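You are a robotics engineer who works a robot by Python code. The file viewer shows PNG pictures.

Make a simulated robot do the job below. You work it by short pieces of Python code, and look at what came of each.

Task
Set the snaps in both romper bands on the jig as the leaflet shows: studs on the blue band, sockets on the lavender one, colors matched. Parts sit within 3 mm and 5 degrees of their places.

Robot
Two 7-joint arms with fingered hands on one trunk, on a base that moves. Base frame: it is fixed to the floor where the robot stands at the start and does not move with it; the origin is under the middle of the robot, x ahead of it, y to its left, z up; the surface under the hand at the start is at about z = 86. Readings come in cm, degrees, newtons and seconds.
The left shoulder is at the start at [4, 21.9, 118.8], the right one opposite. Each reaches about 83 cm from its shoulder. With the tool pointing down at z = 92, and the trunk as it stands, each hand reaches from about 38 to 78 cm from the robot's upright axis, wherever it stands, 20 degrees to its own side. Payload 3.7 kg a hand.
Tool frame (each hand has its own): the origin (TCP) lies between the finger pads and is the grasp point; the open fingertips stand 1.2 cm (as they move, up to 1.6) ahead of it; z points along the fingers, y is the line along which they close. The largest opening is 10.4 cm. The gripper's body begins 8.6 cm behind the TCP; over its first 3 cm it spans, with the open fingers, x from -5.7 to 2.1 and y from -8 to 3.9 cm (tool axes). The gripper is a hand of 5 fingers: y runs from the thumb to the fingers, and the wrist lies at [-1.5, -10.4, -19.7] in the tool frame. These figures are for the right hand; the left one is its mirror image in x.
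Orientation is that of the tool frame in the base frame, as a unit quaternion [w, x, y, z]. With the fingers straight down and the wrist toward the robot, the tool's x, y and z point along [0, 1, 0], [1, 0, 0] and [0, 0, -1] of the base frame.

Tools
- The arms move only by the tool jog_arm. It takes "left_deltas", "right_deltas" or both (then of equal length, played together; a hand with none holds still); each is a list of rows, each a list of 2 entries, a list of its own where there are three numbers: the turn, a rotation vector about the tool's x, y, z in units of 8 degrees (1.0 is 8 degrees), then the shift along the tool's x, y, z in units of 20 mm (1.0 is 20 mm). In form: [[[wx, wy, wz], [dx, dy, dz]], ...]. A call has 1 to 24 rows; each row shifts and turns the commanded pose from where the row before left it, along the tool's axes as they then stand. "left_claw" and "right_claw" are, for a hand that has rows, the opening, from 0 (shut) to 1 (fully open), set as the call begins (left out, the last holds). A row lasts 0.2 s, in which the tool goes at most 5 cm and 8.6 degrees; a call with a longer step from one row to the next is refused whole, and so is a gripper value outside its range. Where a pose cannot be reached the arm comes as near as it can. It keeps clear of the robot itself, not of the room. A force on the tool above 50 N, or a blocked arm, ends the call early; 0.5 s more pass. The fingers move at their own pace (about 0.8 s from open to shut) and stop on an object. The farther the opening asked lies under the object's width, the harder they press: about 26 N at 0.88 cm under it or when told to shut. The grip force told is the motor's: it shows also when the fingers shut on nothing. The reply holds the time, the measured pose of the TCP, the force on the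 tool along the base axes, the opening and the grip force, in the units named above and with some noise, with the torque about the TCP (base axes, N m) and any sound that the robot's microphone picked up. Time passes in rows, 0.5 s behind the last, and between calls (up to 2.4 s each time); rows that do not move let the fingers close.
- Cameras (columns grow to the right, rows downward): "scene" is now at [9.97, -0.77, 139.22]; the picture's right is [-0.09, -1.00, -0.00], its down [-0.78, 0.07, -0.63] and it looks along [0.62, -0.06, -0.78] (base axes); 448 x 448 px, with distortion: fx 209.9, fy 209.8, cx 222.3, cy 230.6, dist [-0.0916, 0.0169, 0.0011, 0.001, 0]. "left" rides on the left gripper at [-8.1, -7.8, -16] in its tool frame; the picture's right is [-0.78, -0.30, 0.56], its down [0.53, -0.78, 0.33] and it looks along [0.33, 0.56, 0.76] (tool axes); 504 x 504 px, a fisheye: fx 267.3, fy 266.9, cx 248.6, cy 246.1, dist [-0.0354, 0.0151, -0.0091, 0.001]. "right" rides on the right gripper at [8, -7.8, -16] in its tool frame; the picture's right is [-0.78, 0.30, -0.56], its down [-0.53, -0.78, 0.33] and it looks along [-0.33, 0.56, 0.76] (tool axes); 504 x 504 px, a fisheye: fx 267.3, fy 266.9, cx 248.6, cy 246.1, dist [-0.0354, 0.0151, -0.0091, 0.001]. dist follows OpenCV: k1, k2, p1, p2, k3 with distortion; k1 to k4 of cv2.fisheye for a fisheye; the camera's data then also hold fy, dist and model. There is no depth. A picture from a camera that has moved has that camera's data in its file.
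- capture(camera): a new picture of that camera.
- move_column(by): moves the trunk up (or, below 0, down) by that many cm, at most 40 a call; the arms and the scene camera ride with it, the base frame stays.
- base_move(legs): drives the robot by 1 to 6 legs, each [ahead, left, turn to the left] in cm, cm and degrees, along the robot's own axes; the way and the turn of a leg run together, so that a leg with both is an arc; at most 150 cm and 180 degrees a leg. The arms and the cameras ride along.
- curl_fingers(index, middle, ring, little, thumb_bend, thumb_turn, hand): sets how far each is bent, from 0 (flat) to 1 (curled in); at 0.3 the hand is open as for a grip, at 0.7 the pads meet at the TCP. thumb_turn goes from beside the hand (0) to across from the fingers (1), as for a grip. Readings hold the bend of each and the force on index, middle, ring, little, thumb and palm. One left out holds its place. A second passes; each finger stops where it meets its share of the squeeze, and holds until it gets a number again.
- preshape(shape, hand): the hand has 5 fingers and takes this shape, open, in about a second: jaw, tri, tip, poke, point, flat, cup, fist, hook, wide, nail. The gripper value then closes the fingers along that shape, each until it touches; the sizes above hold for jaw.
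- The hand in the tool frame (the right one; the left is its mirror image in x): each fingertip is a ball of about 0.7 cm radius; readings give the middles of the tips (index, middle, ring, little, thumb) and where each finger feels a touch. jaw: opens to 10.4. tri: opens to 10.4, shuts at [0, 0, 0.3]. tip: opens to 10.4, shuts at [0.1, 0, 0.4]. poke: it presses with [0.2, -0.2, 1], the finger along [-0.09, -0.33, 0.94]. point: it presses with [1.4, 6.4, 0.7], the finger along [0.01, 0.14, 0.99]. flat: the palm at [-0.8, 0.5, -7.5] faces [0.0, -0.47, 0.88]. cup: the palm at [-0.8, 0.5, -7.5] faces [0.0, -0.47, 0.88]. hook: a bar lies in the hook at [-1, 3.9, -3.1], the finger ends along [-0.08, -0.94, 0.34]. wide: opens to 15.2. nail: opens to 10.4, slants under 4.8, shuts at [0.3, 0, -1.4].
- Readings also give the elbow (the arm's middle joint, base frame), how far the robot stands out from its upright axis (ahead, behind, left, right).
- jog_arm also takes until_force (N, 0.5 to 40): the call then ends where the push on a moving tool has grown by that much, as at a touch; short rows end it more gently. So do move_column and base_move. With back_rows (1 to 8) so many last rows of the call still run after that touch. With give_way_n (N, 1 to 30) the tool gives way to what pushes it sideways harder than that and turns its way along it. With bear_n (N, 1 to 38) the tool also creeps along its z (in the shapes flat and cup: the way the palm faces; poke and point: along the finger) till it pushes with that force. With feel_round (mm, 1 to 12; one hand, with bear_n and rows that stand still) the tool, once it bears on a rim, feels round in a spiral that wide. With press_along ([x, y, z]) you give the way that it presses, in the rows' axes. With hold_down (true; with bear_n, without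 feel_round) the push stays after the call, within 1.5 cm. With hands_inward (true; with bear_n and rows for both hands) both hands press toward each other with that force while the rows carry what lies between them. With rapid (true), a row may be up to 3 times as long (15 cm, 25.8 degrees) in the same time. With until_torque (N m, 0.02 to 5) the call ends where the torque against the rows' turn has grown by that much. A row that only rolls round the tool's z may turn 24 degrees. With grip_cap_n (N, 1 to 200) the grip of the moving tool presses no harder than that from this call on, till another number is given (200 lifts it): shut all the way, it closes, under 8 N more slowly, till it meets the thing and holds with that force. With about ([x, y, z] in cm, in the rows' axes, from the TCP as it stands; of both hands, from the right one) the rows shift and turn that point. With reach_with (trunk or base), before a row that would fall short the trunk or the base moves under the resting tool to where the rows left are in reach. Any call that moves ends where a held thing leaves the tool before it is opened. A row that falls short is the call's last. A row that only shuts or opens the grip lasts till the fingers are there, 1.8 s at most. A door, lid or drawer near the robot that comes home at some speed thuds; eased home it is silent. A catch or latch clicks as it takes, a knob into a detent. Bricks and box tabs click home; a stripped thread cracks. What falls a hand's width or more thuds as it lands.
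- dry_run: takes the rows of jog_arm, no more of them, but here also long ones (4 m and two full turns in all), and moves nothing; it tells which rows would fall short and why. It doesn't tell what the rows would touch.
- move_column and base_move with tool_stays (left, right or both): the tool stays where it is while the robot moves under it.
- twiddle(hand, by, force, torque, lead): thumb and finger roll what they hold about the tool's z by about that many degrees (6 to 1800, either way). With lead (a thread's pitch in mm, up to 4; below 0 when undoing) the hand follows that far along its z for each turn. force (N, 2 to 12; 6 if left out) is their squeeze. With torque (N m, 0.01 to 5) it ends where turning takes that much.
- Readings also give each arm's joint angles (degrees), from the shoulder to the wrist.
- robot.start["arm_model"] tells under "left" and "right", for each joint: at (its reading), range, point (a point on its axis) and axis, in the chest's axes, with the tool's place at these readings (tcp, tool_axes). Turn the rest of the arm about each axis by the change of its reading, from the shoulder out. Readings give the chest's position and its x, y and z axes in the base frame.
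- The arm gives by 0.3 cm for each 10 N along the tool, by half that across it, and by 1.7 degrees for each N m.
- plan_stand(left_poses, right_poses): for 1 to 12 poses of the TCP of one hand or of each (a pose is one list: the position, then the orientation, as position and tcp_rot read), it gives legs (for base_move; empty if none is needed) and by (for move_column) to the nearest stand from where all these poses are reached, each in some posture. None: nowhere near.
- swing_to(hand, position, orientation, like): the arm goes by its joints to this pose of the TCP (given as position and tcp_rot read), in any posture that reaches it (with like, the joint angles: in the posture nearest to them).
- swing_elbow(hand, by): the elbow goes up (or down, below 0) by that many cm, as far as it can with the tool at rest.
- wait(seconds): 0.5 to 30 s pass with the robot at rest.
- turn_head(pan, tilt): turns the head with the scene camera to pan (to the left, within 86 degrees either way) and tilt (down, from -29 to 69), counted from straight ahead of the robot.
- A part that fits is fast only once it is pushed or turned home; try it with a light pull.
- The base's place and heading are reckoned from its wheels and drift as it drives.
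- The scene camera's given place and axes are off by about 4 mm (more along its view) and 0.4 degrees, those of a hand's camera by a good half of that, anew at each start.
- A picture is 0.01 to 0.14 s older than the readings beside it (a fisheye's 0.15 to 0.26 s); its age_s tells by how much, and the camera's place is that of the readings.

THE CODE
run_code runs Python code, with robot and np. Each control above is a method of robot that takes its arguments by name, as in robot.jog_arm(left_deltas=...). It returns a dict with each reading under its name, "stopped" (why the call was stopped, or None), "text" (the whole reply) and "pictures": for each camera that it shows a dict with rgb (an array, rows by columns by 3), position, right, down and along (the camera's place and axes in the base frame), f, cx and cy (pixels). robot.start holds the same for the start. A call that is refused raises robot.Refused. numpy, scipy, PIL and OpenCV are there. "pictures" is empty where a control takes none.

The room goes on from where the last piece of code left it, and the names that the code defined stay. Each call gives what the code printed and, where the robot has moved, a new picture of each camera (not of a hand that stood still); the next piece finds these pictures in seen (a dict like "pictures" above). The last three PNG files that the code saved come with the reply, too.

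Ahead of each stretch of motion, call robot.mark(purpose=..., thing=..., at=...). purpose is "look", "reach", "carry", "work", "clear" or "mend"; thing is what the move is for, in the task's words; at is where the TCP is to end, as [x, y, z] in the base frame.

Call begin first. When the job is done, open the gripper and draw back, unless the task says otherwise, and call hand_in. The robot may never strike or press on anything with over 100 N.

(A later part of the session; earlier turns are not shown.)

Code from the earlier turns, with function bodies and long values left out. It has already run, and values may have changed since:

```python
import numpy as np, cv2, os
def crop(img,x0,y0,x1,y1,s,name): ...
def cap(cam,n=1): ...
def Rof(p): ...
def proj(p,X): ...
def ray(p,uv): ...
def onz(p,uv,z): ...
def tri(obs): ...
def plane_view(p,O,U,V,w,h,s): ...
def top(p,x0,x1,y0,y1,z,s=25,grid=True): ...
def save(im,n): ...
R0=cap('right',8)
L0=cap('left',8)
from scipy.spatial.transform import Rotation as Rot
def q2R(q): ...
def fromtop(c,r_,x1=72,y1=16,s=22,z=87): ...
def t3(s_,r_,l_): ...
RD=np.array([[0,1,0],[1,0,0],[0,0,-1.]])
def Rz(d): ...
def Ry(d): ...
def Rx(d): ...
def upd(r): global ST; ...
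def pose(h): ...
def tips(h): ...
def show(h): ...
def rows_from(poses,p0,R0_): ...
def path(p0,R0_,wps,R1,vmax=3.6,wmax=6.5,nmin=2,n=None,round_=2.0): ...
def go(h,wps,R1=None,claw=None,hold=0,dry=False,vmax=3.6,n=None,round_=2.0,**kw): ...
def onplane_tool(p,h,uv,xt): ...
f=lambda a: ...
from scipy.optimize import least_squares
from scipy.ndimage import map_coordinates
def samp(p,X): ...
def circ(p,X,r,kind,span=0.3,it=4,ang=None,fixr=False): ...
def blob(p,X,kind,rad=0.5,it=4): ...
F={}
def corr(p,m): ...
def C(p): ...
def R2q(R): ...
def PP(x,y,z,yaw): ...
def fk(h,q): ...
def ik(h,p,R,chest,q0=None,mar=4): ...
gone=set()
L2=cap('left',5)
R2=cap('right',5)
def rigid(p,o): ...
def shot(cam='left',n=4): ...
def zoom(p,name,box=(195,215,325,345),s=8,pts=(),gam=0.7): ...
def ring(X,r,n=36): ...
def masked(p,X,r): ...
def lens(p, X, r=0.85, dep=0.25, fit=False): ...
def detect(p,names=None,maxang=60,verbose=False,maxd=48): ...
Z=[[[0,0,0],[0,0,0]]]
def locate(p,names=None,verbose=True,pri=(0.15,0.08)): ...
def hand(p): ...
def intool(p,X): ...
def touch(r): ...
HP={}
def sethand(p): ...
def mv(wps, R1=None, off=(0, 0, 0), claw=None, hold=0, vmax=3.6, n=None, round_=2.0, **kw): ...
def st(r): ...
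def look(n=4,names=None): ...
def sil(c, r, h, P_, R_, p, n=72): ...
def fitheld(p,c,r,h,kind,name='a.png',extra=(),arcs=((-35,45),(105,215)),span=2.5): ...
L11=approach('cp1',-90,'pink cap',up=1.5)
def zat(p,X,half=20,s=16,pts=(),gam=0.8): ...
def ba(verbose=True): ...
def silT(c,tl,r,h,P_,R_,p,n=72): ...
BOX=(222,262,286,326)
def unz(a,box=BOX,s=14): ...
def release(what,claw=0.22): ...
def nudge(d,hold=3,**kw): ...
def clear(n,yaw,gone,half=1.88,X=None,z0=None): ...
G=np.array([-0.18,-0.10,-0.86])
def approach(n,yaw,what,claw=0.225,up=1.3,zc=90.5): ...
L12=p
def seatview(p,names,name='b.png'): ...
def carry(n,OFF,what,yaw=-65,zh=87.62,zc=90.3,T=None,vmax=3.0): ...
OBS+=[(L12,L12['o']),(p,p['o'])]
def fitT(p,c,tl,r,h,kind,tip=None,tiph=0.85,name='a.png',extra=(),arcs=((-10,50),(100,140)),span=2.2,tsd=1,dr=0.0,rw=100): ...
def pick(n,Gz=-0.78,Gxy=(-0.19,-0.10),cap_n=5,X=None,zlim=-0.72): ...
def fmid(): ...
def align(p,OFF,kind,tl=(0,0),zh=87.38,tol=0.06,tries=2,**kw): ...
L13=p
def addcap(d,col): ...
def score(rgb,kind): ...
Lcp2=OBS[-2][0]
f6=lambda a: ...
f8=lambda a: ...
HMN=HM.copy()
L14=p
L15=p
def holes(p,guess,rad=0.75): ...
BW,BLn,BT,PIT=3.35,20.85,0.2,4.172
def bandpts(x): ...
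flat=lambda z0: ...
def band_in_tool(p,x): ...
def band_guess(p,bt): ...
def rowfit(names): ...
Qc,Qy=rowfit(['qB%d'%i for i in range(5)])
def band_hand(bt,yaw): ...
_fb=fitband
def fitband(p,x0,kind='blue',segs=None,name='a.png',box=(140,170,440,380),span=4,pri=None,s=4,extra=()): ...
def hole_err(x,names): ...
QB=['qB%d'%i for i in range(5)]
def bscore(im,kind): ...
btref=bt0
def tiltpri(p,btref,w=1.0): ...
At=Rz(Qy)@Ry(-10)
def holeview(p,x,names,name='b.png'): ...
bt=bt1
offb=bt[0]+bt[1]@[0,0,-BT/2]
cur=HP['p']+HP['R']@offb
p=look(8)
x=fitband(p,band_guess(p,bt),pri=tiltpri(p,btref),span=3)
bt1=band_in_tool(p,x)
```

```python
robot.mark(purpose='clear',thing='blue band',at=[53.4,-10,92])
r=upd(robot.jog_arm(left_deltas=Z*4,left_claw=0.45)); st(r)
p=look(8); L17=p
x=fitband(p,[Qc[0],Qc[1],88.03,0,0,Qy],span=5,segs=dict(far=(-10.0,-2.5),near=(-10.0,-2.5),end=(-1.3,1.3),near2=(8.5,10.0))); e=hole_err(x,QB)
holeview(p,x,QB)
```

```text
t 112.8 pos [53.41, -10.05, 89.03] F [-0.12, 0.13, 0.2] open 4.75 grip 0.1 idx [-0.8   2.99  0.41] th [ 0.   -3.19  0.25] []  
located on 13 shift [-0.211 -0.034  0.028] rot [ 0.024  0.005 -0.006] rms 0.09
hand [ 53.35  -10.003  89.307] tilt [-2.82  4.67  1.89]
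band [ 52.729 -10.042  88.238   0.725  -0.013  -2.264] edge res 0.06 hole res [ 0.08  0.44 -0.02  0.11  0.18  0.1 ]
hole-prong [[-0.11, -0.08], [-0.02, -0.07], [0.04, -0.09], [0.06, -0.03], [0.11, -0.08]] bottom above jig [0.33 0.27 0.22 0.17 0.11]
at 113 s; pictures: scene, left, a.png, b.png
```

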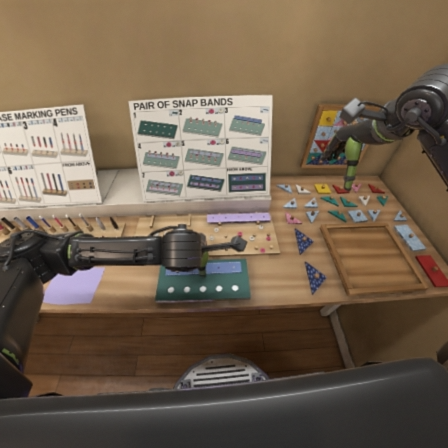

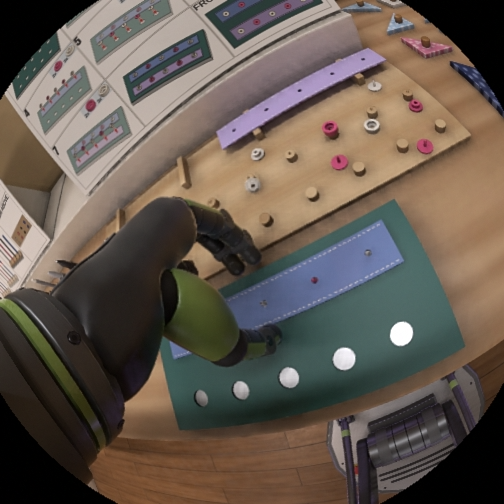

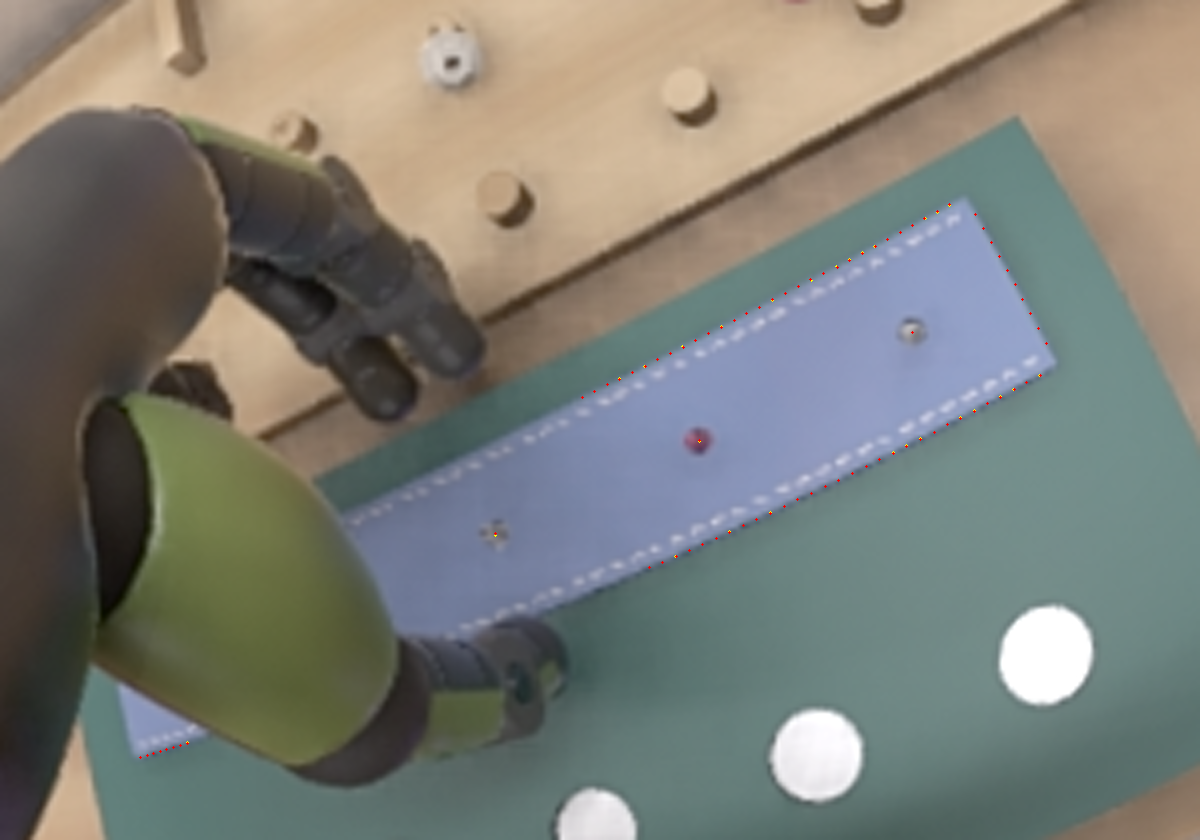

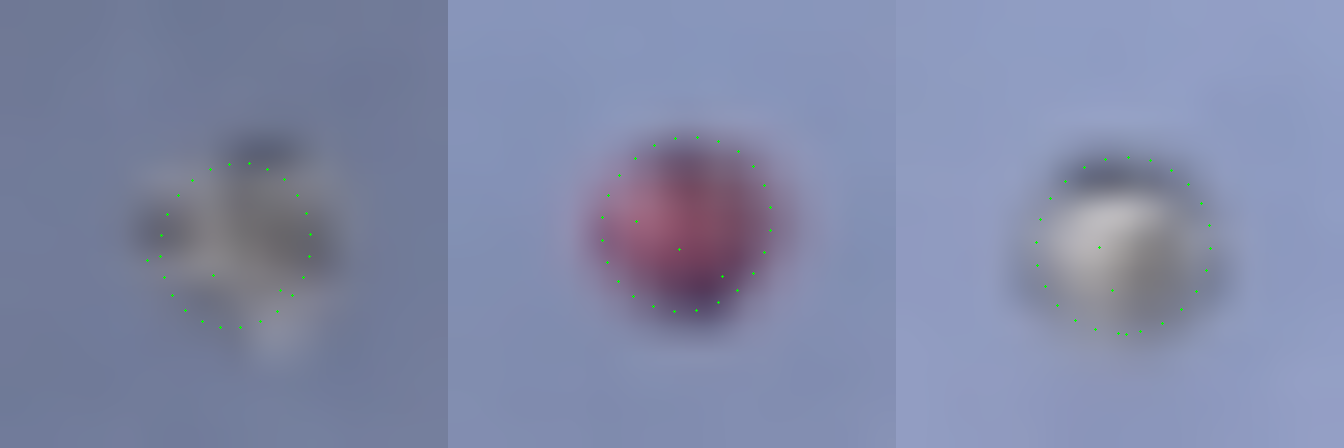

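```python
sethand(L17); s=HP['p']
robot.mark(purpose='reach',thing='white stud',at=[61.9,-2.9,86.4])
mv([s+[0,0,2.8],[59.5,-5,92.5]],Rz(-75)@RD,round_=1.8,hold=1)
r=upd(robot.preshape(shape='nail',hand='left')); print(r['left_fingertips'])
HM=HMN.copy(); cv2.fillPoly(HM,[np.array([(160,270),(215,325),(260,335),(302,360),(298,388),(250,372),(180,345)])],1); cv2.fillPoly(HM,[np.array([(150,195),(215,195),(255,215),(255,250),(215,262),(170,262)])],1)
p=look(8); L18=p
FULL=dict(far=(-10,10),near=(-10,10),end=(-1.3,1.3),end2=(-1.3,1.3))
x=fitband(p,[Qc[0],Qc[1],88.15,0,0,-2.5],span=4,segs=FULL,box=(220,80,440,400),s=4); e=hole_err(x,QB)
save(top(C(p),48,57,-22,2,88.15,50),'b.png')
```

```text
t 116.4 pos [59.31, -5.09, 92.36] F [0.7, 0.2, 0.0] open 4.75 grip 0.1 idx [-0.8   2.99  0.41] th [ 0.   -3.19  0.25] []  
[[0.0, 5.96, 0.17], [0.83, -0.44, -4.4], [2.48, -0.72, -5.5], [3.59, -0.88, -6.3], [0.0, -5.91, 0.03]]
located on 12 shift [-0.032 -0.05  -0.045] rot [-0.081  0.122  0.037] rms 0.09
hand [59.347 -4.898 92.511] tilt [  0.05  -0.22 -74.39]
band [ 52.73  -10.005  88.243   0.595  -1.731  -2.277] edge res 0.1 hole res [ 0.43 -0.11  0.23  0.11  0.18  0.81]
hole-prong [[-0.1, -0.04], [-0.02, -0.03], [0.05, -0.05], [0.07, 0.0], [0.12, -0.04]] bottom above jig [0.32 0.27 0.22 0.18 0.13]
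at 119 s; pictures: scene, left, a.png, b.png
```

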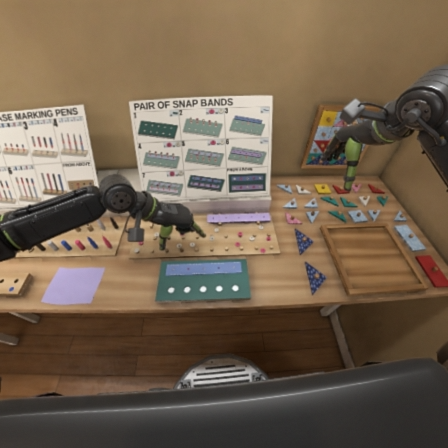

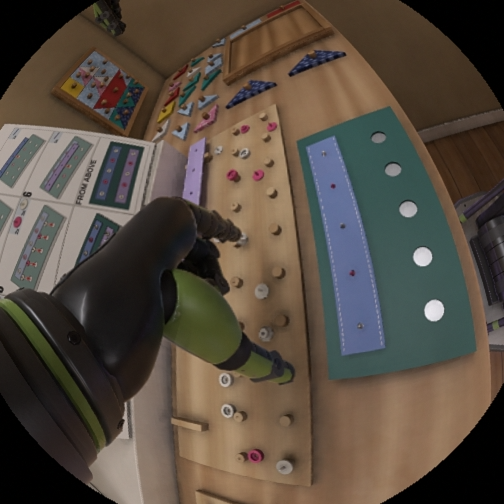

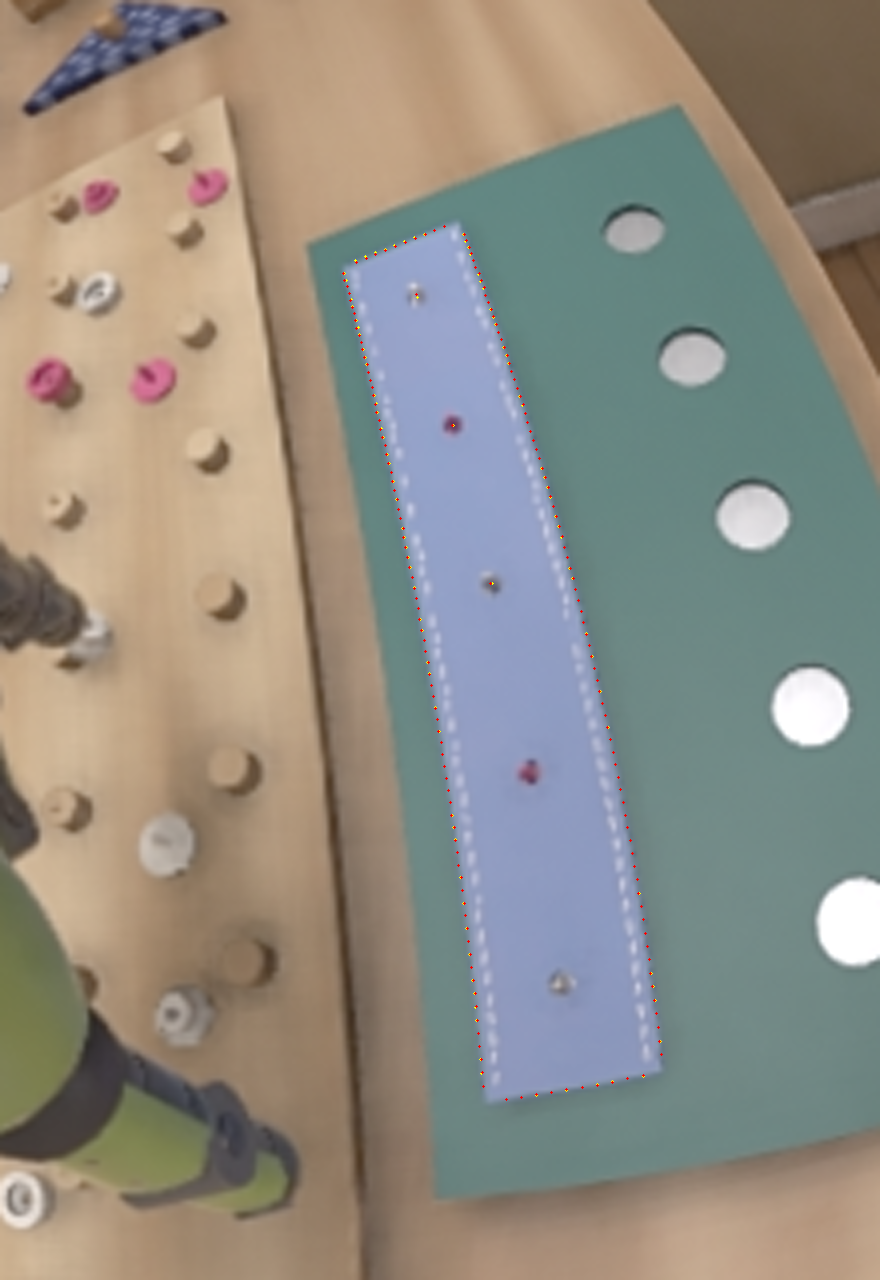

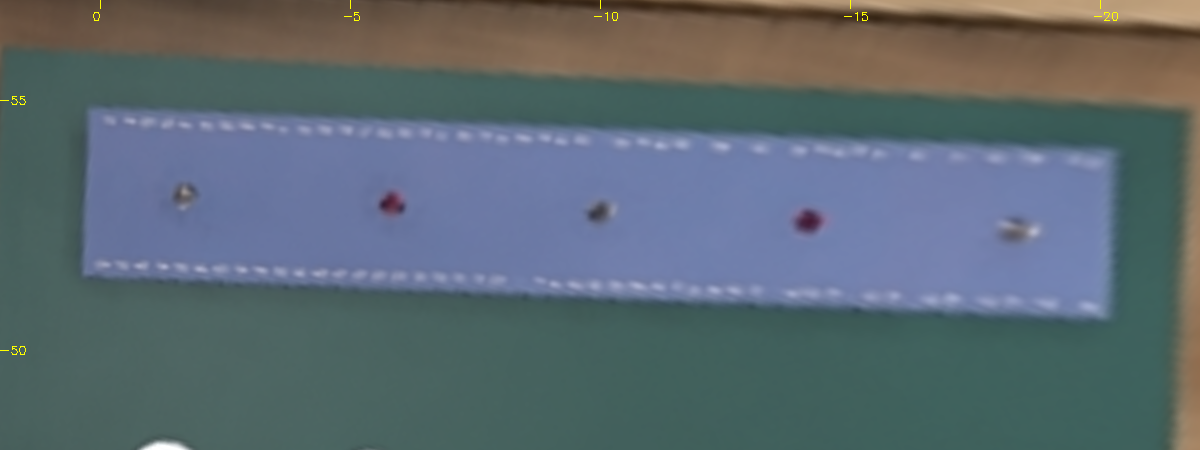

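```python
BT=0.3
x,d=_fb(L15,[71.84,1.365,88.48,0,0,-5.5],free_dims=True,pri=lambda x:np.r_[x[3]*5,x[4]*5,(x[2]-88.48)*100],name=None); BW,BLn=d
p=cap('left',16); p['cam']='left'; p['dp']=L18['dp']; p['tips']=L18['tips']; L18b=p
x=fitband(p,[52.73,-10,88.25,0.6,0,-2.3],span=3,segs=FULL,name=None); e=hole_err(x,QB); c,A=bandpts(x); xB=x
ims=[zat(p,c+A@[0,(2-k)*PIT,0],7,26,pts=[F[QB[k]][0]+np.outer([0.3,0.78],[0,0,1]),c+ring([0,(2-k)*PIT,0],0.22,24)@A.T],gam=0.8) for k in range(5)]
save(np.hstack(ims[:4]),'a.png')
S2=cap('scene',12); crop(S2['rgb'],150,250,260,305,10,'b.png')
```

```text
band [71.817  1.365 88.48   0.001  0.002 -5.616] sd [0.008 0.006 0.002 0.03  0.03  0.072] dims [ 3.316 20.638] edge res 0.1 hole res [0.02 0.15 0.06 0.38 0.3  0.15]
band [52.704 -9.995 88.396  1.329 -2.537 -2.156] edge res 0.16 hole res [ 0.34 -0.48  0.21 -0.12  0.27  0.93]
hole-prong [[-0.14, -0.03], [-0.04, -0.02], [0.03, -0.04], [0.06, 0.02], [0.12, -0.03]] bottom above jig [0.49 0.37 0.28 0.18 0.08]
at 127 s; pictures: a.png, b.png
```

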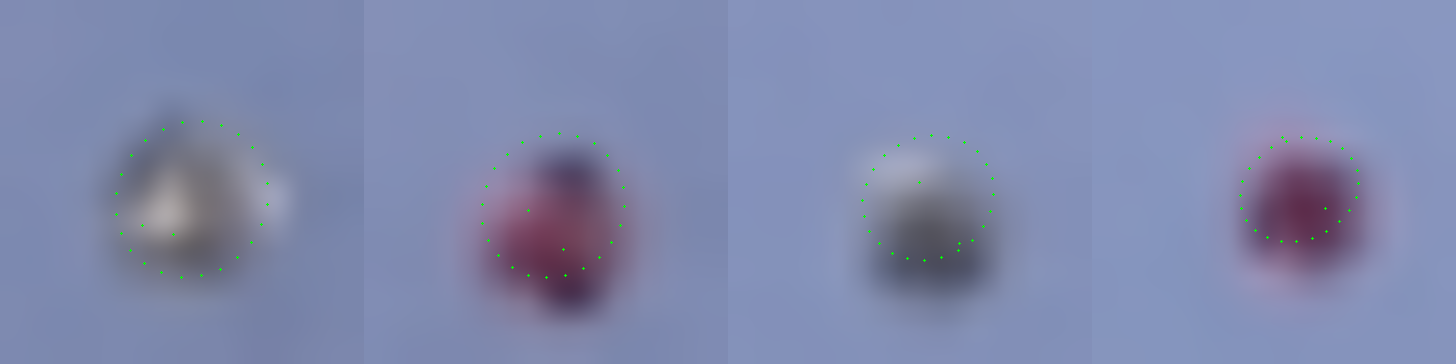

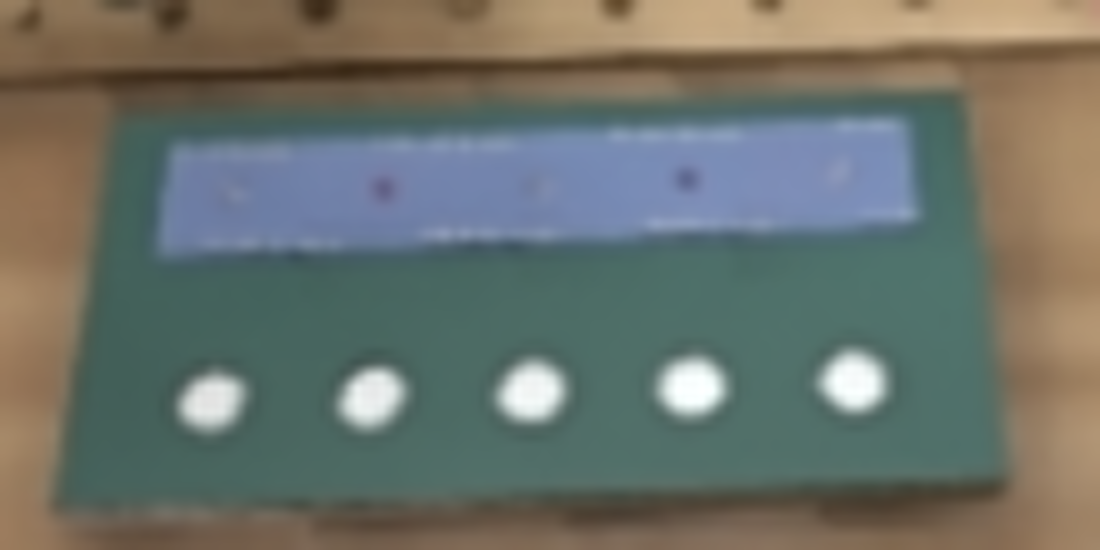

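```python
def edges_joint(views,x0,dims0,fixdims=(),score=lambda im:im[...,2]-im[...,1],verbose=True):
    z=np.r_[x0,dims0]
    def model(z,q,segs):
        c,A=bandpts(z); w,l,th=z[6]/2,z[7]/2,z[8]; P=[];N=[]
        for k,(a,b) in segs.items():
            t=np.linspace(a,b,max(10,int((b-a)*3)))
            if k.startswith('far'): P+=[[w,y,0] for y in t]; N+=[[1,0,0]]*len(t)
            if k.startswith('near'): P+=[[-w,y,0] for y in t]; N+=[[-1,0,0]]*len(t)
            if k=='end': P+=[[y,-l,0] for y in t]; N+=[[0,-1,0]]*len(t)
            if k=='end2': P+=[[y,l,0] for y in t]; N+=[[0,1,0]]*len(t)
        P=np.array(P);N=np.array(N,float); cam=(q['position']-c)@A
        P[:,2]-=th*(((cam-P)*N).sum(1)>0)
        X=c+P@A.T; uv=proj(q,X); t=proj(q,X+0.02*np.cross(N,[0,0,1])@A.T)-uv; t/=np.linalg.norm(t,axis=1,keepdims=True)
        nn=np.stack([t[:,1],-t[:,0]],1); nn*=np.sign(((proj(q,X+0.02*N@A.T)-uv)*nn).sum(1))[:,None]
        return uv,nn
    Q=[(C(p),score(p['f32']),s) for p,s in views]
    for it in range(4):
        Es=[]
        for q,S,s in Q:
            uv,nn=model(z,q,s); tt=np.linspace(-3,3,41); pts=uv[:,None,:]+nn[:,None,:]*tt[None,:,None]
            g=-np.gradient(map_coordinates(S,[pts[...,1],pts[...,0]],order=3),axis=1); gm=g.max(1,keepdims=True); w=np.clip(g-0.5*gm,0,None)
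            Es.append(uv+nn*((w*tt).sum(1)/np.maximum(w.sum(1),1e-9))[:,None])
        def rs(zz):
            o=[((E-m[0])*m[1]).sum(1) for E,m in zip(Es,[model(zz,q,s) for q,S,s in Q])]
            return np.concatenate(o+[[(zz[6+i]-dims0[i])*100 for i in fixdims]])
        f=least_squares(rs,z,loss='soft_l1',f_scale=0.2); z=f.x
    sd=np.sqrt(np.diag(np.linalg.pinv(f.jac.T@f.jac)))*0.3
    if verbose: print(z,'sd',sd,'res',round(float(np.median(np.abs(f.fun))),2))
    return z
locate(L18b); print(hand(L18b)[0],hand(L18)[0])
S17=dict(far=(-10.0,-2.5),near=(-10.0,-2.5),end=(-1.3,1.3),near2=(8.5,10.0),end2=(-1.4,-0.6))
z=edges_joint([(L17,S17),(L18,FULL)],[52.73,-10,88.2,0.3,0,-2.3],[3.35,20.7,0.2])
z=edges_joint([(L17,S17),(L18b,FULL)],z[:6],z[6:])
S15=dict(far=(-10.0,-1),near=(-10.0,2),end=(-1.3,1.3))
z2=edges_joint([(L2,FULL),(L15,S15),(L0,FULL),(R0,FULL)],[71.82,1.365,88.45,0,0,-5.6],[3.35,20.7,0.2])
# the jig's green top, from the same views
z3=edges_joint([(L18,dict(far=(-11.5,11.5),near=(-11,11),end=(-5.5,5.5),end2=(-5.5,5.5))),(L17,dict(far=(-11.5,-3),near=(-11,11),end=(-5.5,5.5))),(L14,dict(far=(-8,6),end2=(-4,4)))],[49.8,-9.8,87.8,0,0,-3],[11.7,24.3,0.1],score=lambda im:im[...,1]-im[...,0])
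```

```text
located on 12 shift [-0.031 -0.05  -0.047] rot [-0.077  0.126  0.032] rms 0.09
[59.347 -4.899 92.507] [59.347 -4.898 92.511]
[ 52.767 -10.03   88.033  -0.007   1.174  -2.405   3.446  20.692   0.034] sd [0.008 0.006 0.014 0.071 0.89  0.026 0.014 0.012 0.061] res 0.06
[ 52.767 -10.031  88.031   0.012   1.075  -2.398   3.445  20.693   0.034] sd [0.008 0.006 0.014 0.071 0.887 0.025 0.014 0.012 0.061] res 0.06
[71.831  1.368 88.366  0.037 -0.209 -5.437  3.363 20.685  0.221] sd [0.014 0.009 0.025 0.116 0.849 0.088 0.022 0.021 0.051] res 0.1
[49.798 -9.808 87.779  0.007 -0.014 -2.929 11.54  24.268  0.1  ] sd [0.003 0.004 0.009 0.036 0.099 0.016 0.005 0.008 0.   ] res 0.06
at 127 s; pictures: none, as the robot has not moved
```

```python
BT=0.22; BW,BLn=3.365,20.69; xB=z[:6].copy(); ZB=88.03
Y=list(range(-125,-54,5))+list(range(-50,71,10)); print('    ',' '.join('%4d'%y for y in Y))
for n in ['sw1','sp1','sw2','sp2','sw3']: print('%4s'%n,' '.join('%4.1f'%clear(n,y,gone) for y in Y), F[n][0])
# stud shape from earlier close views
ims=[zat(q,F[n][0],15,14,gam=0.9) for q,n in((Lcp2,'sw1'),(L13,'sw2'),(L11,'sw1'))]
ims2=[zat(q,F['sw3'][0],15,14,gam=0.9) for q in(Lcp2,L13,L17)]
save(np.vstack([np.hstack(ims),np.hstack(ims2)]),'a.png')
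```

```text
-125 -120 -115 -110 -105 -100  -95  -90  -85  -80  -75  -70  -65  -60  -55  -50  -40  -30  -20  -10    0   10   20   30   40   50   60   70
 sw1 -0.4 -0.2  0.0  0.3  0.6  0.6  0.5  0.5  0.4  0.1 -0.2 -0.3 -0.4 -0.4 -0.3 -0.2 -0.2 -0.3 -0.3 -0.2 -0.5 -0.7 -0.8 -0.8 -0.6 -0.2  0.1  0.3 [61.755 -2.753 87.184]
 sp1 -0.0  0.1  0.2  0.1  0.0 -0.0 -0.0 -0.0 -0.0 -0.2 -0.5 -0.5 -0.3 -0.1  0.1  0.2  0.0 -0.2 -0.5 -0.7 -0.8 -0.8 -0.8 -0.7 -0.5 -0.2 -0.0 -0.2 [65.905 -3.567 87.17 ]
 sw2  0.2  0.5  0.7  0.9  0.8  0.7  0.6  0.5  0.4  0.3  0.2  0.0 -0.1 -0.3 -0.5 -0.6 -0.7 -0.8 -0.6 -0.6 -0.6 -0.6 -0.4 -0.4 -0.6 -0.2  0.3  0.9 [ 66.78  -14.516  87.19 ]
 sp2  0.0  0.0 -0.2 -0.4 -0.5 -0.4 -0.1  0.1  0.1 -0.0 -0.1 -0.2 -0.2 -0.3 -0.4 -0.5 -0.7 -0.7 -0.7 -0.7 -0.7 -0.7 -0.6 -0.5 -0.3 -0.1  0.0  0.1 [ 61.798 -30.318  87.087]
 sw3 -0.2 -0.1 -0.1 -0.3 -0.5 -0.5 -0.2  0.0  0.1  0.1  0.0 -0.0 -0.1 -0.2 -0.2 -0.3 -0.4 -0.6 -0.7 -0.7 -0.7 -0.7 -0.7 -0.7 -0.5 -0.4 -0.3 -0.1 [ 62.969 -12.787  87.578]
at 127 s; pictures: a.png
```

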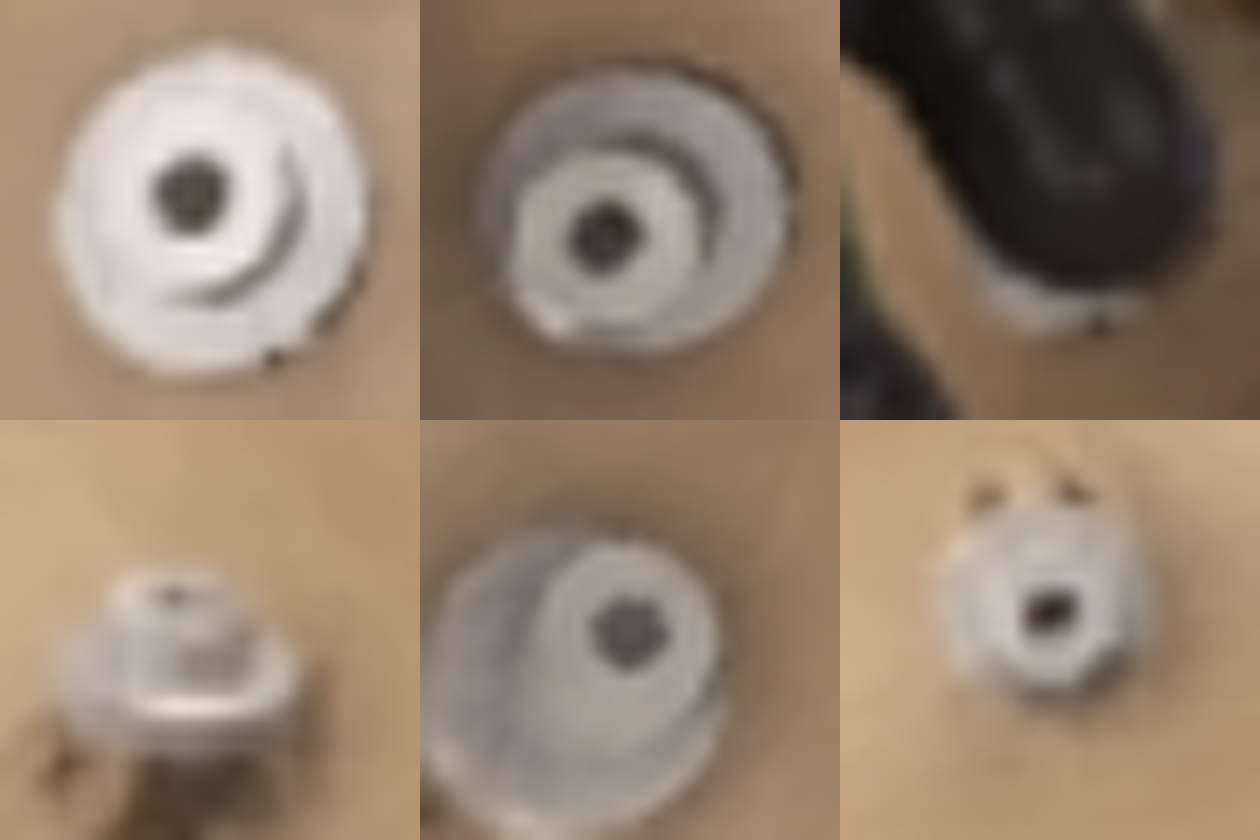

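```python
HM=HMN.copy(); sethand(L18b)
X=F['sw1'][0]; R1=Rz(-99)@RD
mv([[X[0],X[1],90.6],[X[0],X[1],X[2]+1.5]],R1,G,claw=0.22,round_=1.2,hold=2)
p=look(8); L19=p; print(intool(p,X))
zoom(p,'a.png',box=(215,215,325,375),s=6,pts=[ring(X,0.72)])
c,A=bandpts(xB)
ims=[zat(p,c+A@[0,(2-k)*PIT,0.1],8,22,pts=[F[QB[k]][0]+np.outer([0.21,0.5,0.78],[0,0,1]),c+ring([0,(2-k)*PIT,0],0.22,24)@A.T],gam=0.8) for k in range(4)]
save(np.hstack(ims),'b.png')
```

```text
t 130.7 pos [61.86, -2.95, 87.58] F [0.13, -0.01, 0.01] open 2.18 grip 0.1 idx [-0.28  1.55 -1.46] th [-0.14 -1.82 -1.49] []  
located on 8 shift [-0.039  0.037 -0.043] rot [-0.051 -0.016  0.105] rms 0.13
hand [61.86  -2.901 87.811] tilt [ -0.    -0.3  -99.42]
[-0.13  -0.131  0.626]
at 131 s; pictures: scene, left, a.png, b.png
```

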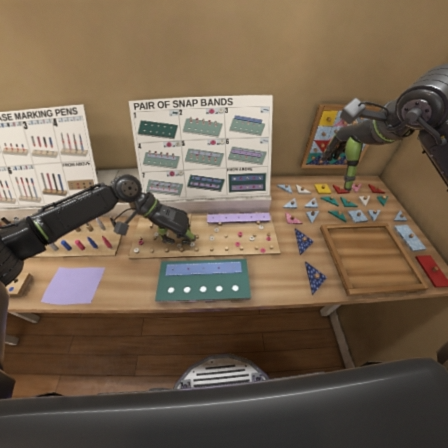

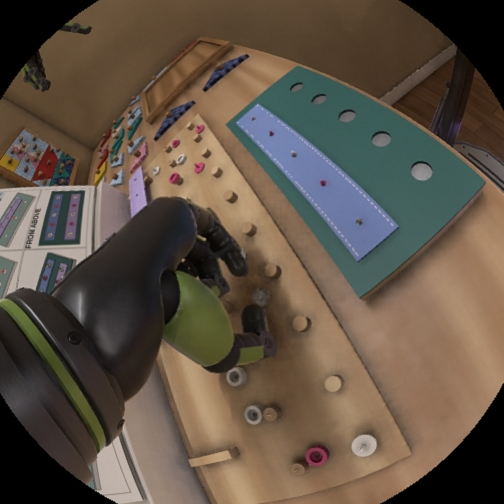

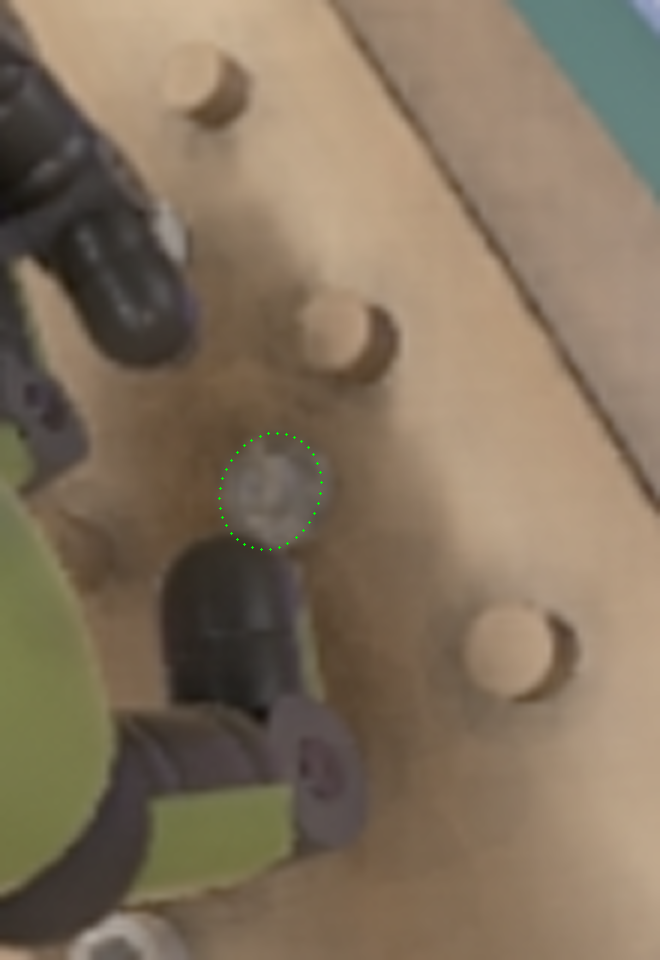

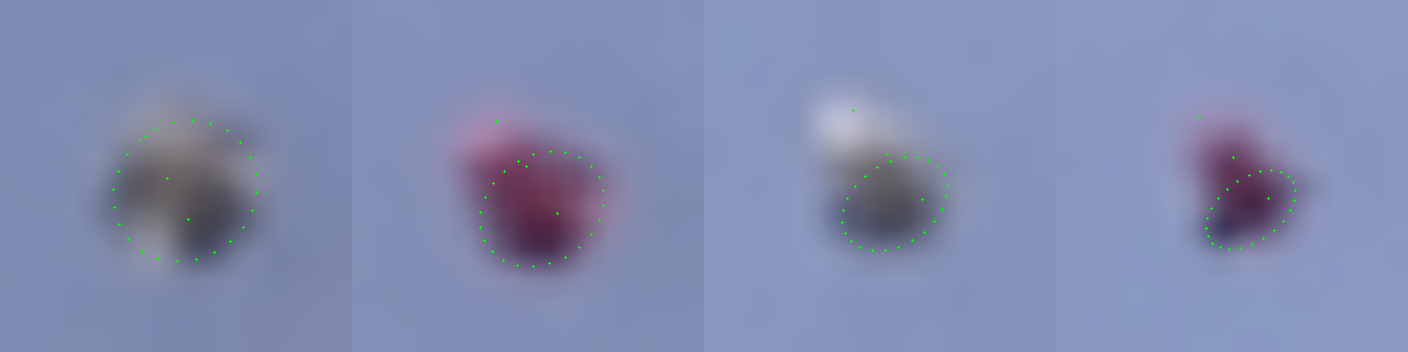

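```python
OBS.append((p,p['o']))
PR={k:F[QB[k]][0].copy() for k in range(5)}
p,ok=pick('sw1',Gz=-0.72,Gxy=(-0.17,-0.10),zlim=-0.66); Lp=p
zp=intool(p,F['sw1'][0])[2]
if ok:
    T=PR[0]; OFF=np.array([-0.2,fmid()[1]-0.04,-0.76])
    p=carry('B0',OFF,'white stud',zh=88.6,zc=90.6,T=T)
    zoom(p,'a.png',box=BOX,s=14,gam=0.55,pts=[T+np.outer([0.21,0.5,0.78],[0,0,1])])
```

```text
t 131.8 pos [61.99, -2.79, 86.15] F [-0.8, 0.0, 0.1] open 2.24 grip 0.0 idx [-0.18  1.79 -1.43] th [-0.14 -1.82 -1.49] []  
t 132.9 pos [61.92, -2.97, 86.15] F [0.2, -0.23, 1.78] open 2.35 grip 0.0 idx [-0.37  1.91 -1.43] th [-0.14 -1.82 -1.49] ['left_touch: [[-0.59, 1.39, -0.66], -, -, -, [-0.21, -1.88, -0.89]]']  
located on 6 shift [0.05  0.063 0.075] rot [ 0.013 -0.02   0.088] rms 0.16
hand [61.958 -2.87  86.362] tilt [ -0.02  -0.37 -99.35]
before closing [-0.216 -0.08  -0.823]
t 134.4 pos [61.86, -2.95, 86.1] F [0.0, -0.7, 3.3] open 0.96 grip 4.9 idx [-0.46  0.71 -1.42] th [-0.22 -1.75 -1.46] ['left_touch: [[-0.4, 0.68, -0.78], -, -, -, [-0.17, -1.22, -0.77]]']  
located on 6 shift [0.075 0.003 0.031] rot [-0.02  -0.043  0.058] rms 0.15
hand [61.903 -2.935 86.395] tilt [ -0.02  -0.42 -99.33]
part was at [-0.171 -0.153 -0.791]
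t 137.6 pos [53.63, -2.08, 88.18] F [-0.1, -0.04, -0.11] open 0.7 grip 5.0 idx [-0.38  0.79 -1.29] th [-0.28 -1.49 -1.61] ['left_touch: [[-0.02, 0.3, -0.72], -, -, -, [-0.09, -1.02, -0.76]]']  
located on 7 shift [-0.002  0.019  0.048] rot [ 0.056  0.009 -0.005] rms 0.06
hand [53.62  -2.042 88.409] tilt [ -0.08   0.04 -65.05]
target in tool [-0.232 -0.572  0.599]
at 138 s; pictures: scene, left, c.png, a.png
```

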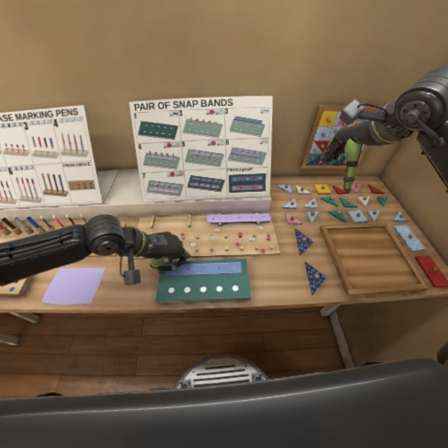

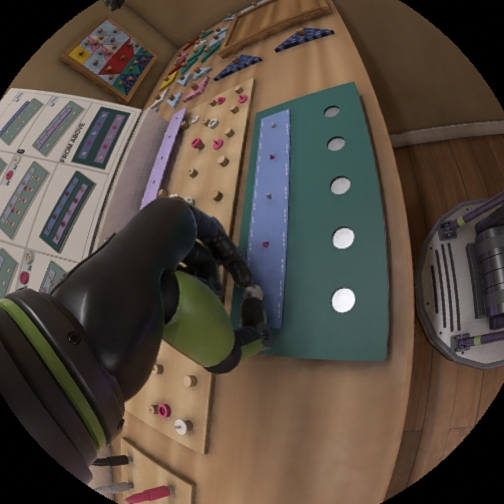

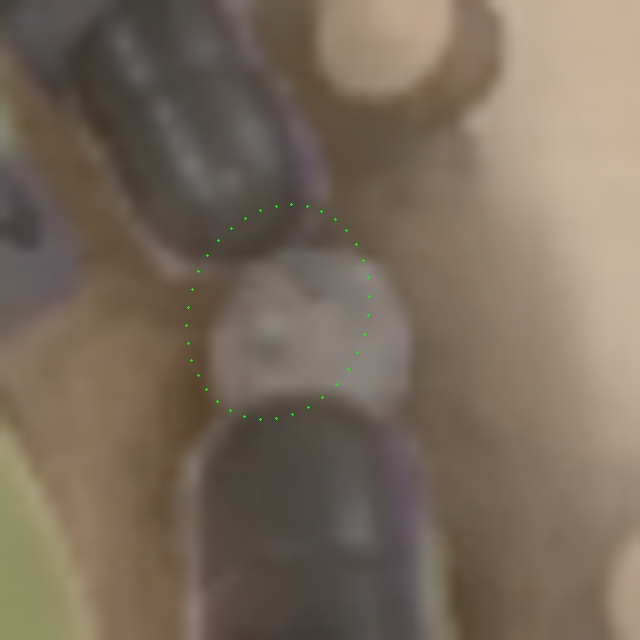

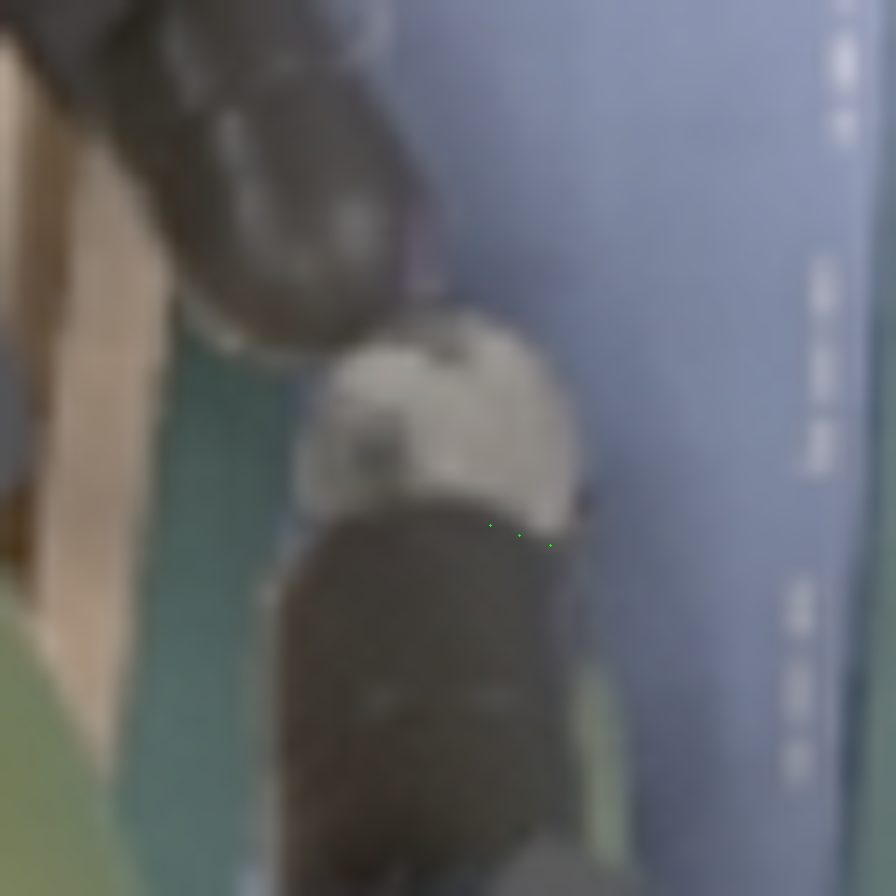

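```python
def darkspot(p,uv,rad=3.2,ch=None):
    Lm=p['f32'].mean(2) if ch is None else p['f32'][...,ch]; h=np.array(uv,float)
    for k in range(5):
        gg=np.linspace(-rad,rad,25); gx,gy=np.meshgrid(gg,gg); m=np.hypot(gx,gy)<=rad
        v=-map_coordinates(Lm,[h[1]+gy,h[0]+gx],order=3); lo=np.median(v[m&(np.hypot(gx,gy)>0.8*rad)]); w=np.clip(v-lo-0.35*(v[m&(np.hypot(gx,gy)<0.7*rad)].max()-lo),0,None)*m
        h=h+[(w*gx).sum()/w.sum(),(w*gy).sum()/w.sum()]
    return h
for n,views in(('sw2',(L2,L13,L14,L15,L17)),('sp1',(L2,Lcp2,L14,L15,L12)),('sp2',(L13,L14,L17,R2))):
    ob=[(C(q),darkspot(q,proj(C(q),F[n][0]+[0,0,0.48+(0.08 if n=='sp2' else 0)])[0],3.0,ch=0)) for q in views]
    X,e=tri(ob); print(n,X,F[n][0],np.abs(np.array(e)).max())
tipuv=darkspot(p,unz((378,455))); print((tipuv-BOX[:2]+0.5)*14-0.5)
OFF,tl=fitT(p,[-0.3,-0.35,-0.77],[0,0],0.715,0.2,'wb',tip=tipuv,tiph=0.5,arcs=((105,215),(10,35)),tsd=6,extra=[T+np.outer([0.21,0.5,0.78],[0,0,1])])
```

```text
sw2 [ 66.767 -14.519  87.593] [ 66.78  -14.516  87.19 ] 0.1
sp1 [65.893 -3.573 87.599] [65.905 -3.567 87.17 ] 0.2
sp2 [ 61.801 -30.302  87.614] [ 61.798 -30.318  87.087] 0.2
[366.392 551.468]
held [-0.375 -0.386 -0.77 ] tilt [-15.13   -4.057] res 0.09 finger mid [-0.33 -0.35 -1.45]
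at 138 s; pictures: a.png
```

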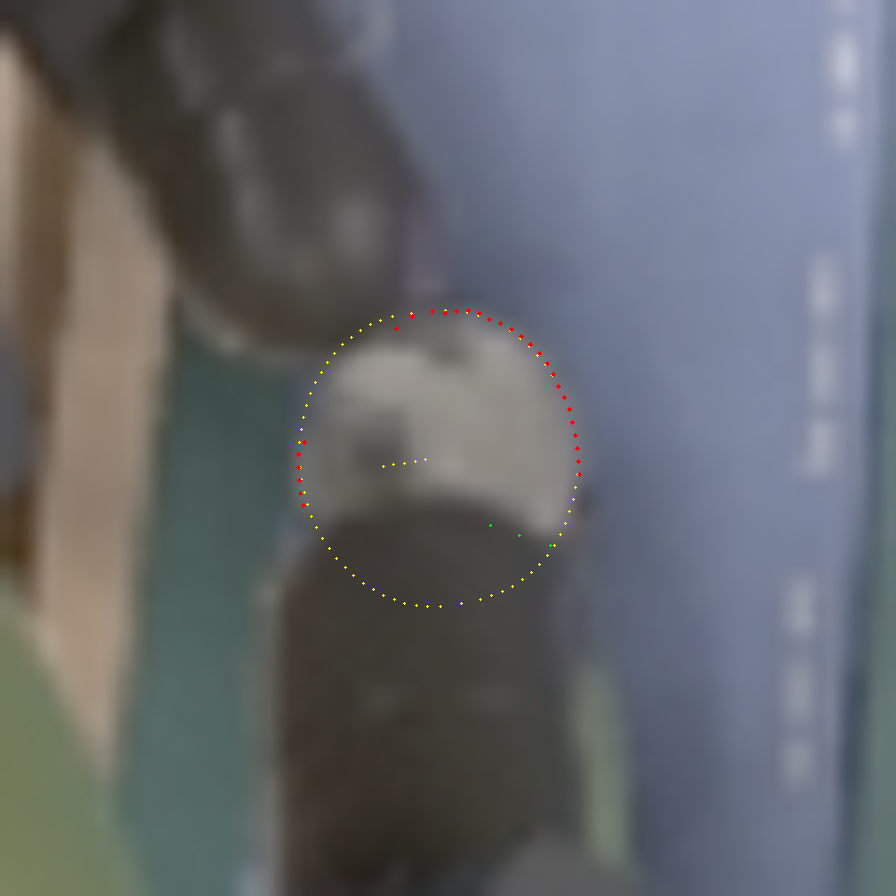

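```python
from scipy.ndimage import gaussian_laplace
def logspot(p,uv,win=2.0,sig=1.5):
    Lm=p['f32'].mean(2); u0=np.round(uv).astype(int); sub=Lm[u0[1]-12:u0[1]+13,u0[0]-12:u0[0]+13]
    sub=np.maximum(sub,np.percentile(sub[10:15,10:15],10)); Lg=gaussian_laplace(sub,sig)
    gg=np.linspace(-win,win,41); gx,gy=np.meshgrid(gg,gg); d=np.array(uv)-u0+12
    v=map_coordinates(Lg,[d[1]+gy,d[0]+gx],order=3)*(np.hypot(gx,gy)<=win); k=np.argmax(v)
    return np.array(uv)+[gx.flat[k],gy.flat[k]]
def fitstud(p,c,kind='wb',tl=(0,0),tip=None,name='a.png',arcs=((105,215),(10,35)),extra=()):
    c1,t1=fitT(p,c,tl,0.715,0.2,kind,arcs=arcs,tsd=1,name=None,dr=-0.01 if kind=='pink' else 0)
    P_,R_=hand(p); A=Rot.from_rotvec([tl[0],tl[1],0],degrees=True).as_matrix()
    g=proj(C(p),P_+R_@(c1-0.41*A[:,2]))[0] if tip is None else unz(tip)
    h=logspot(p,g); print('bore at',np.round((h-BOX[:2]+0.5)*14-0.5),'guess',np.round((g-BOX[:2]+0.5)*14-0.5))
    return fitT(p,c1,t1,0.715,0.2,kind,tip=h,tiph=0.41,arcs=arcs,tsd=5,name=name,extra=extra,dr=-0.01 if kind=='pink' else 0)
OFF,tl=fitstud(p,[-0.35,-0.37,-0.77],extra=[T+np.outer([0.21,0.5,0.78],[0,0,1])])
print(intool(p,T+[0,0,0.78])-OFF)
```

```text
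held [-0.371 -0.391 -0.77 ] tilt [-0.171  0.218] res 0.1 finger mid [-0.33 -0.35 -1.45]
bore at [383. 449.] guess [388. 443.]
held [-0.369 -0.389 -0.77 ] tilt [-3.86  -0.295] res 0.09 finger mid [-0.33 -0.35 -1.45]
[ 0.136 -0.183  0.589]
at 138 s; pictures: a.png
```

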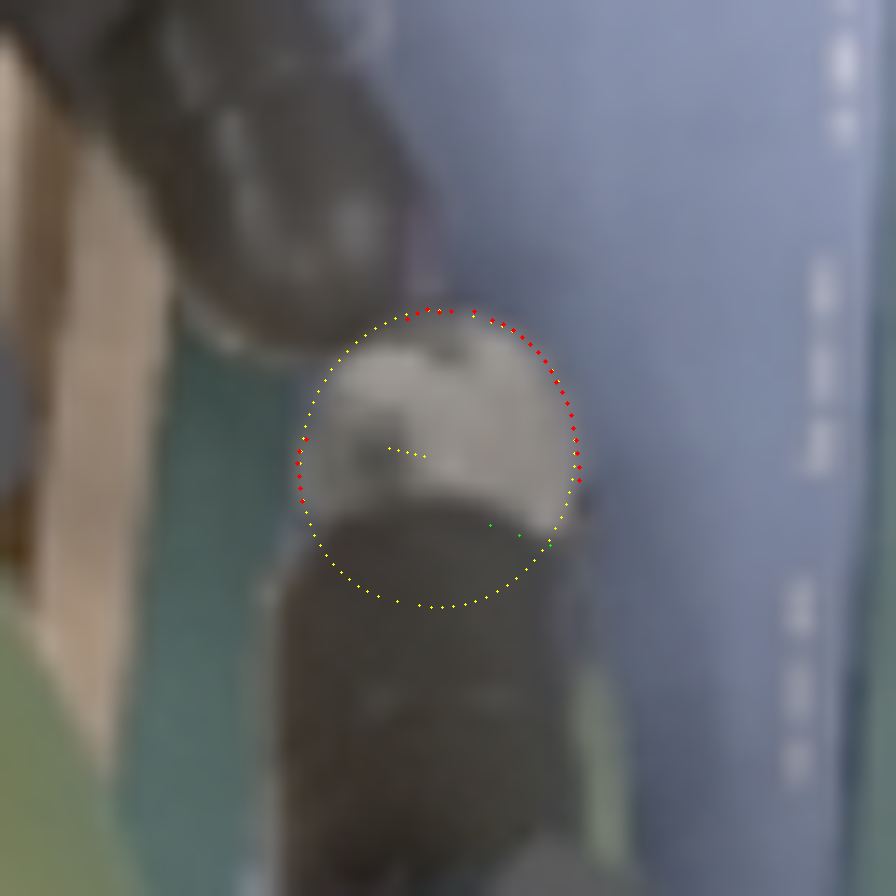

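```python
def overprong(p,OFF,tl,fit,gap=0.22,tol=0.055,tries=3):
    e=intool(p,T+[0,0,0.78])-OFF
    for k in range(tries):
        dz=e[2]-gap
        if np.hypot(*e[:2])<tol and dz<0.12: break
        g=1.0 if np.hypot(*e[:2])>0.12 else 0.85
        d=np.array([g*e[0],g*e[1],dz if abs(dz)>0.06 else 0])
        rows=[[[0,0,0],[float(v)/2*f for v in d]] for f in ((0.6,0.4) if np.linalg.norm(d)>0.25 else (1,))]
        r=upd(robot.jog_arm(left_deltas=rows+Z*3)); st(r)
        p=look(8); OFF,tl=fit(p,OFF,tl=tl,extra=[T+np.outer([0.21,0.5,0.78],[0,0,1])]); e=intool(p,T+[0,0,0.78])-OFF; print('err',e)
    return p,OFF,tl,np.hypot(*e[:2])<tol
p,OFF,tl,ok=overprong(p,OFF,tl,fitstud); print(ok)
```

```text
t 138.7 pos [53.68, -1.8, 87.79] F [-0.44, 0.04, -0.27] open 0.93 grip 2.6 idx [-0.37  0.72 -1.43] th [-0.29 -1.65 -1.47] ['left_touch: [[-0.06, 0.16, -0.81], -, -, -, [-0.43, -1.27, -0.83]]']  
located on 7 shift [ 0.032  0.106 -0.086] rot [ 0.092 -0.012 -0.018] rms 0.08
hand [53.647 -1.798 88.078] tilt [ -0.11   0.14 -65.05]
held [-0.326 -0.451 -0.77 ] tilt [-4.026  0.086] res 0.16 finger mid [-0.33  -0.465 -1.45 ]
bore at [380. 455.] guess [386. 463.]
held [-0.322 -0.439 -0.77 ] tilt [-2.006  2.222] res 0.11 finger mid [-0.33  -0.465 -1.45 ]
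err [-0.039  0.077  0.258]
t 139.6 pos [53.68, -1.83, 87.8] F [0.1, 0.14, 0.03] open 0.93 grip 3.3 idx [-0.37  0.72 -1.43] th [-0.29 -1.65 -1.47] ['left_touch: [[-0.15, 0.21, -0.8], -, -, -, [-0.44, -1.15, -0.77]]']  
located on 7 shift [ 0.029  0.096 -0.072] rot [ 0.072 -0.021 -0.004] rms 0.05
hand [53.65  -1.833 88.104] tilt [ -0.08   0.13 -65.06]
held [-0.324 -0.466 -0.77 ] tilt [-2.034  2.405] res 0.09 finger mid [-0.33  -0.465 -1.45 ]
bore at [380. 455.] guess [389. 462.]
held [-0.322 -0.459 -0.77 ] tilt [0.9   3.706] res 0.08 finger mid [-0.33  -0.465 -1.45 ]
err [-0.027  0.063  0.285]
t 140.5 pos [53.68, -1.97, 87.72] F [-0.24, -0.06, 0.19] open 0.93 grip 3.0 idx [-0.37  0.72 -1.43] th [-0.29 -1.65 -1.47] ['left_touch: [[-0.07, 0.16, -0.84], -, -, -, [-0.39, -1.18, -0.78]]']  
located on 7 shift [-0.019  0.1   -0.07 ] rot [-0.025 -0.011  0.03 ] rms 0.05
hand [53.648 -1.904 88.019] tilt [ -0.1    0.17 -65.09]
held [-0.311 -0.454 -0.77 ] tilt [0.798 4.303] res 0.15 finger mid [-0.33  -0.465 -1.45 ]
bore at [379. 454.] guess [386. 457.]
held [-0.307 -0.449 -0.77 ] tilt [1.347 6.631] res 0.11 finger mid [-0.33  -0.465 -1.45 ]
err [-0.012 -0.011  0.2  ]
True
at 141 s; pictures: scene, left, a.png
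```

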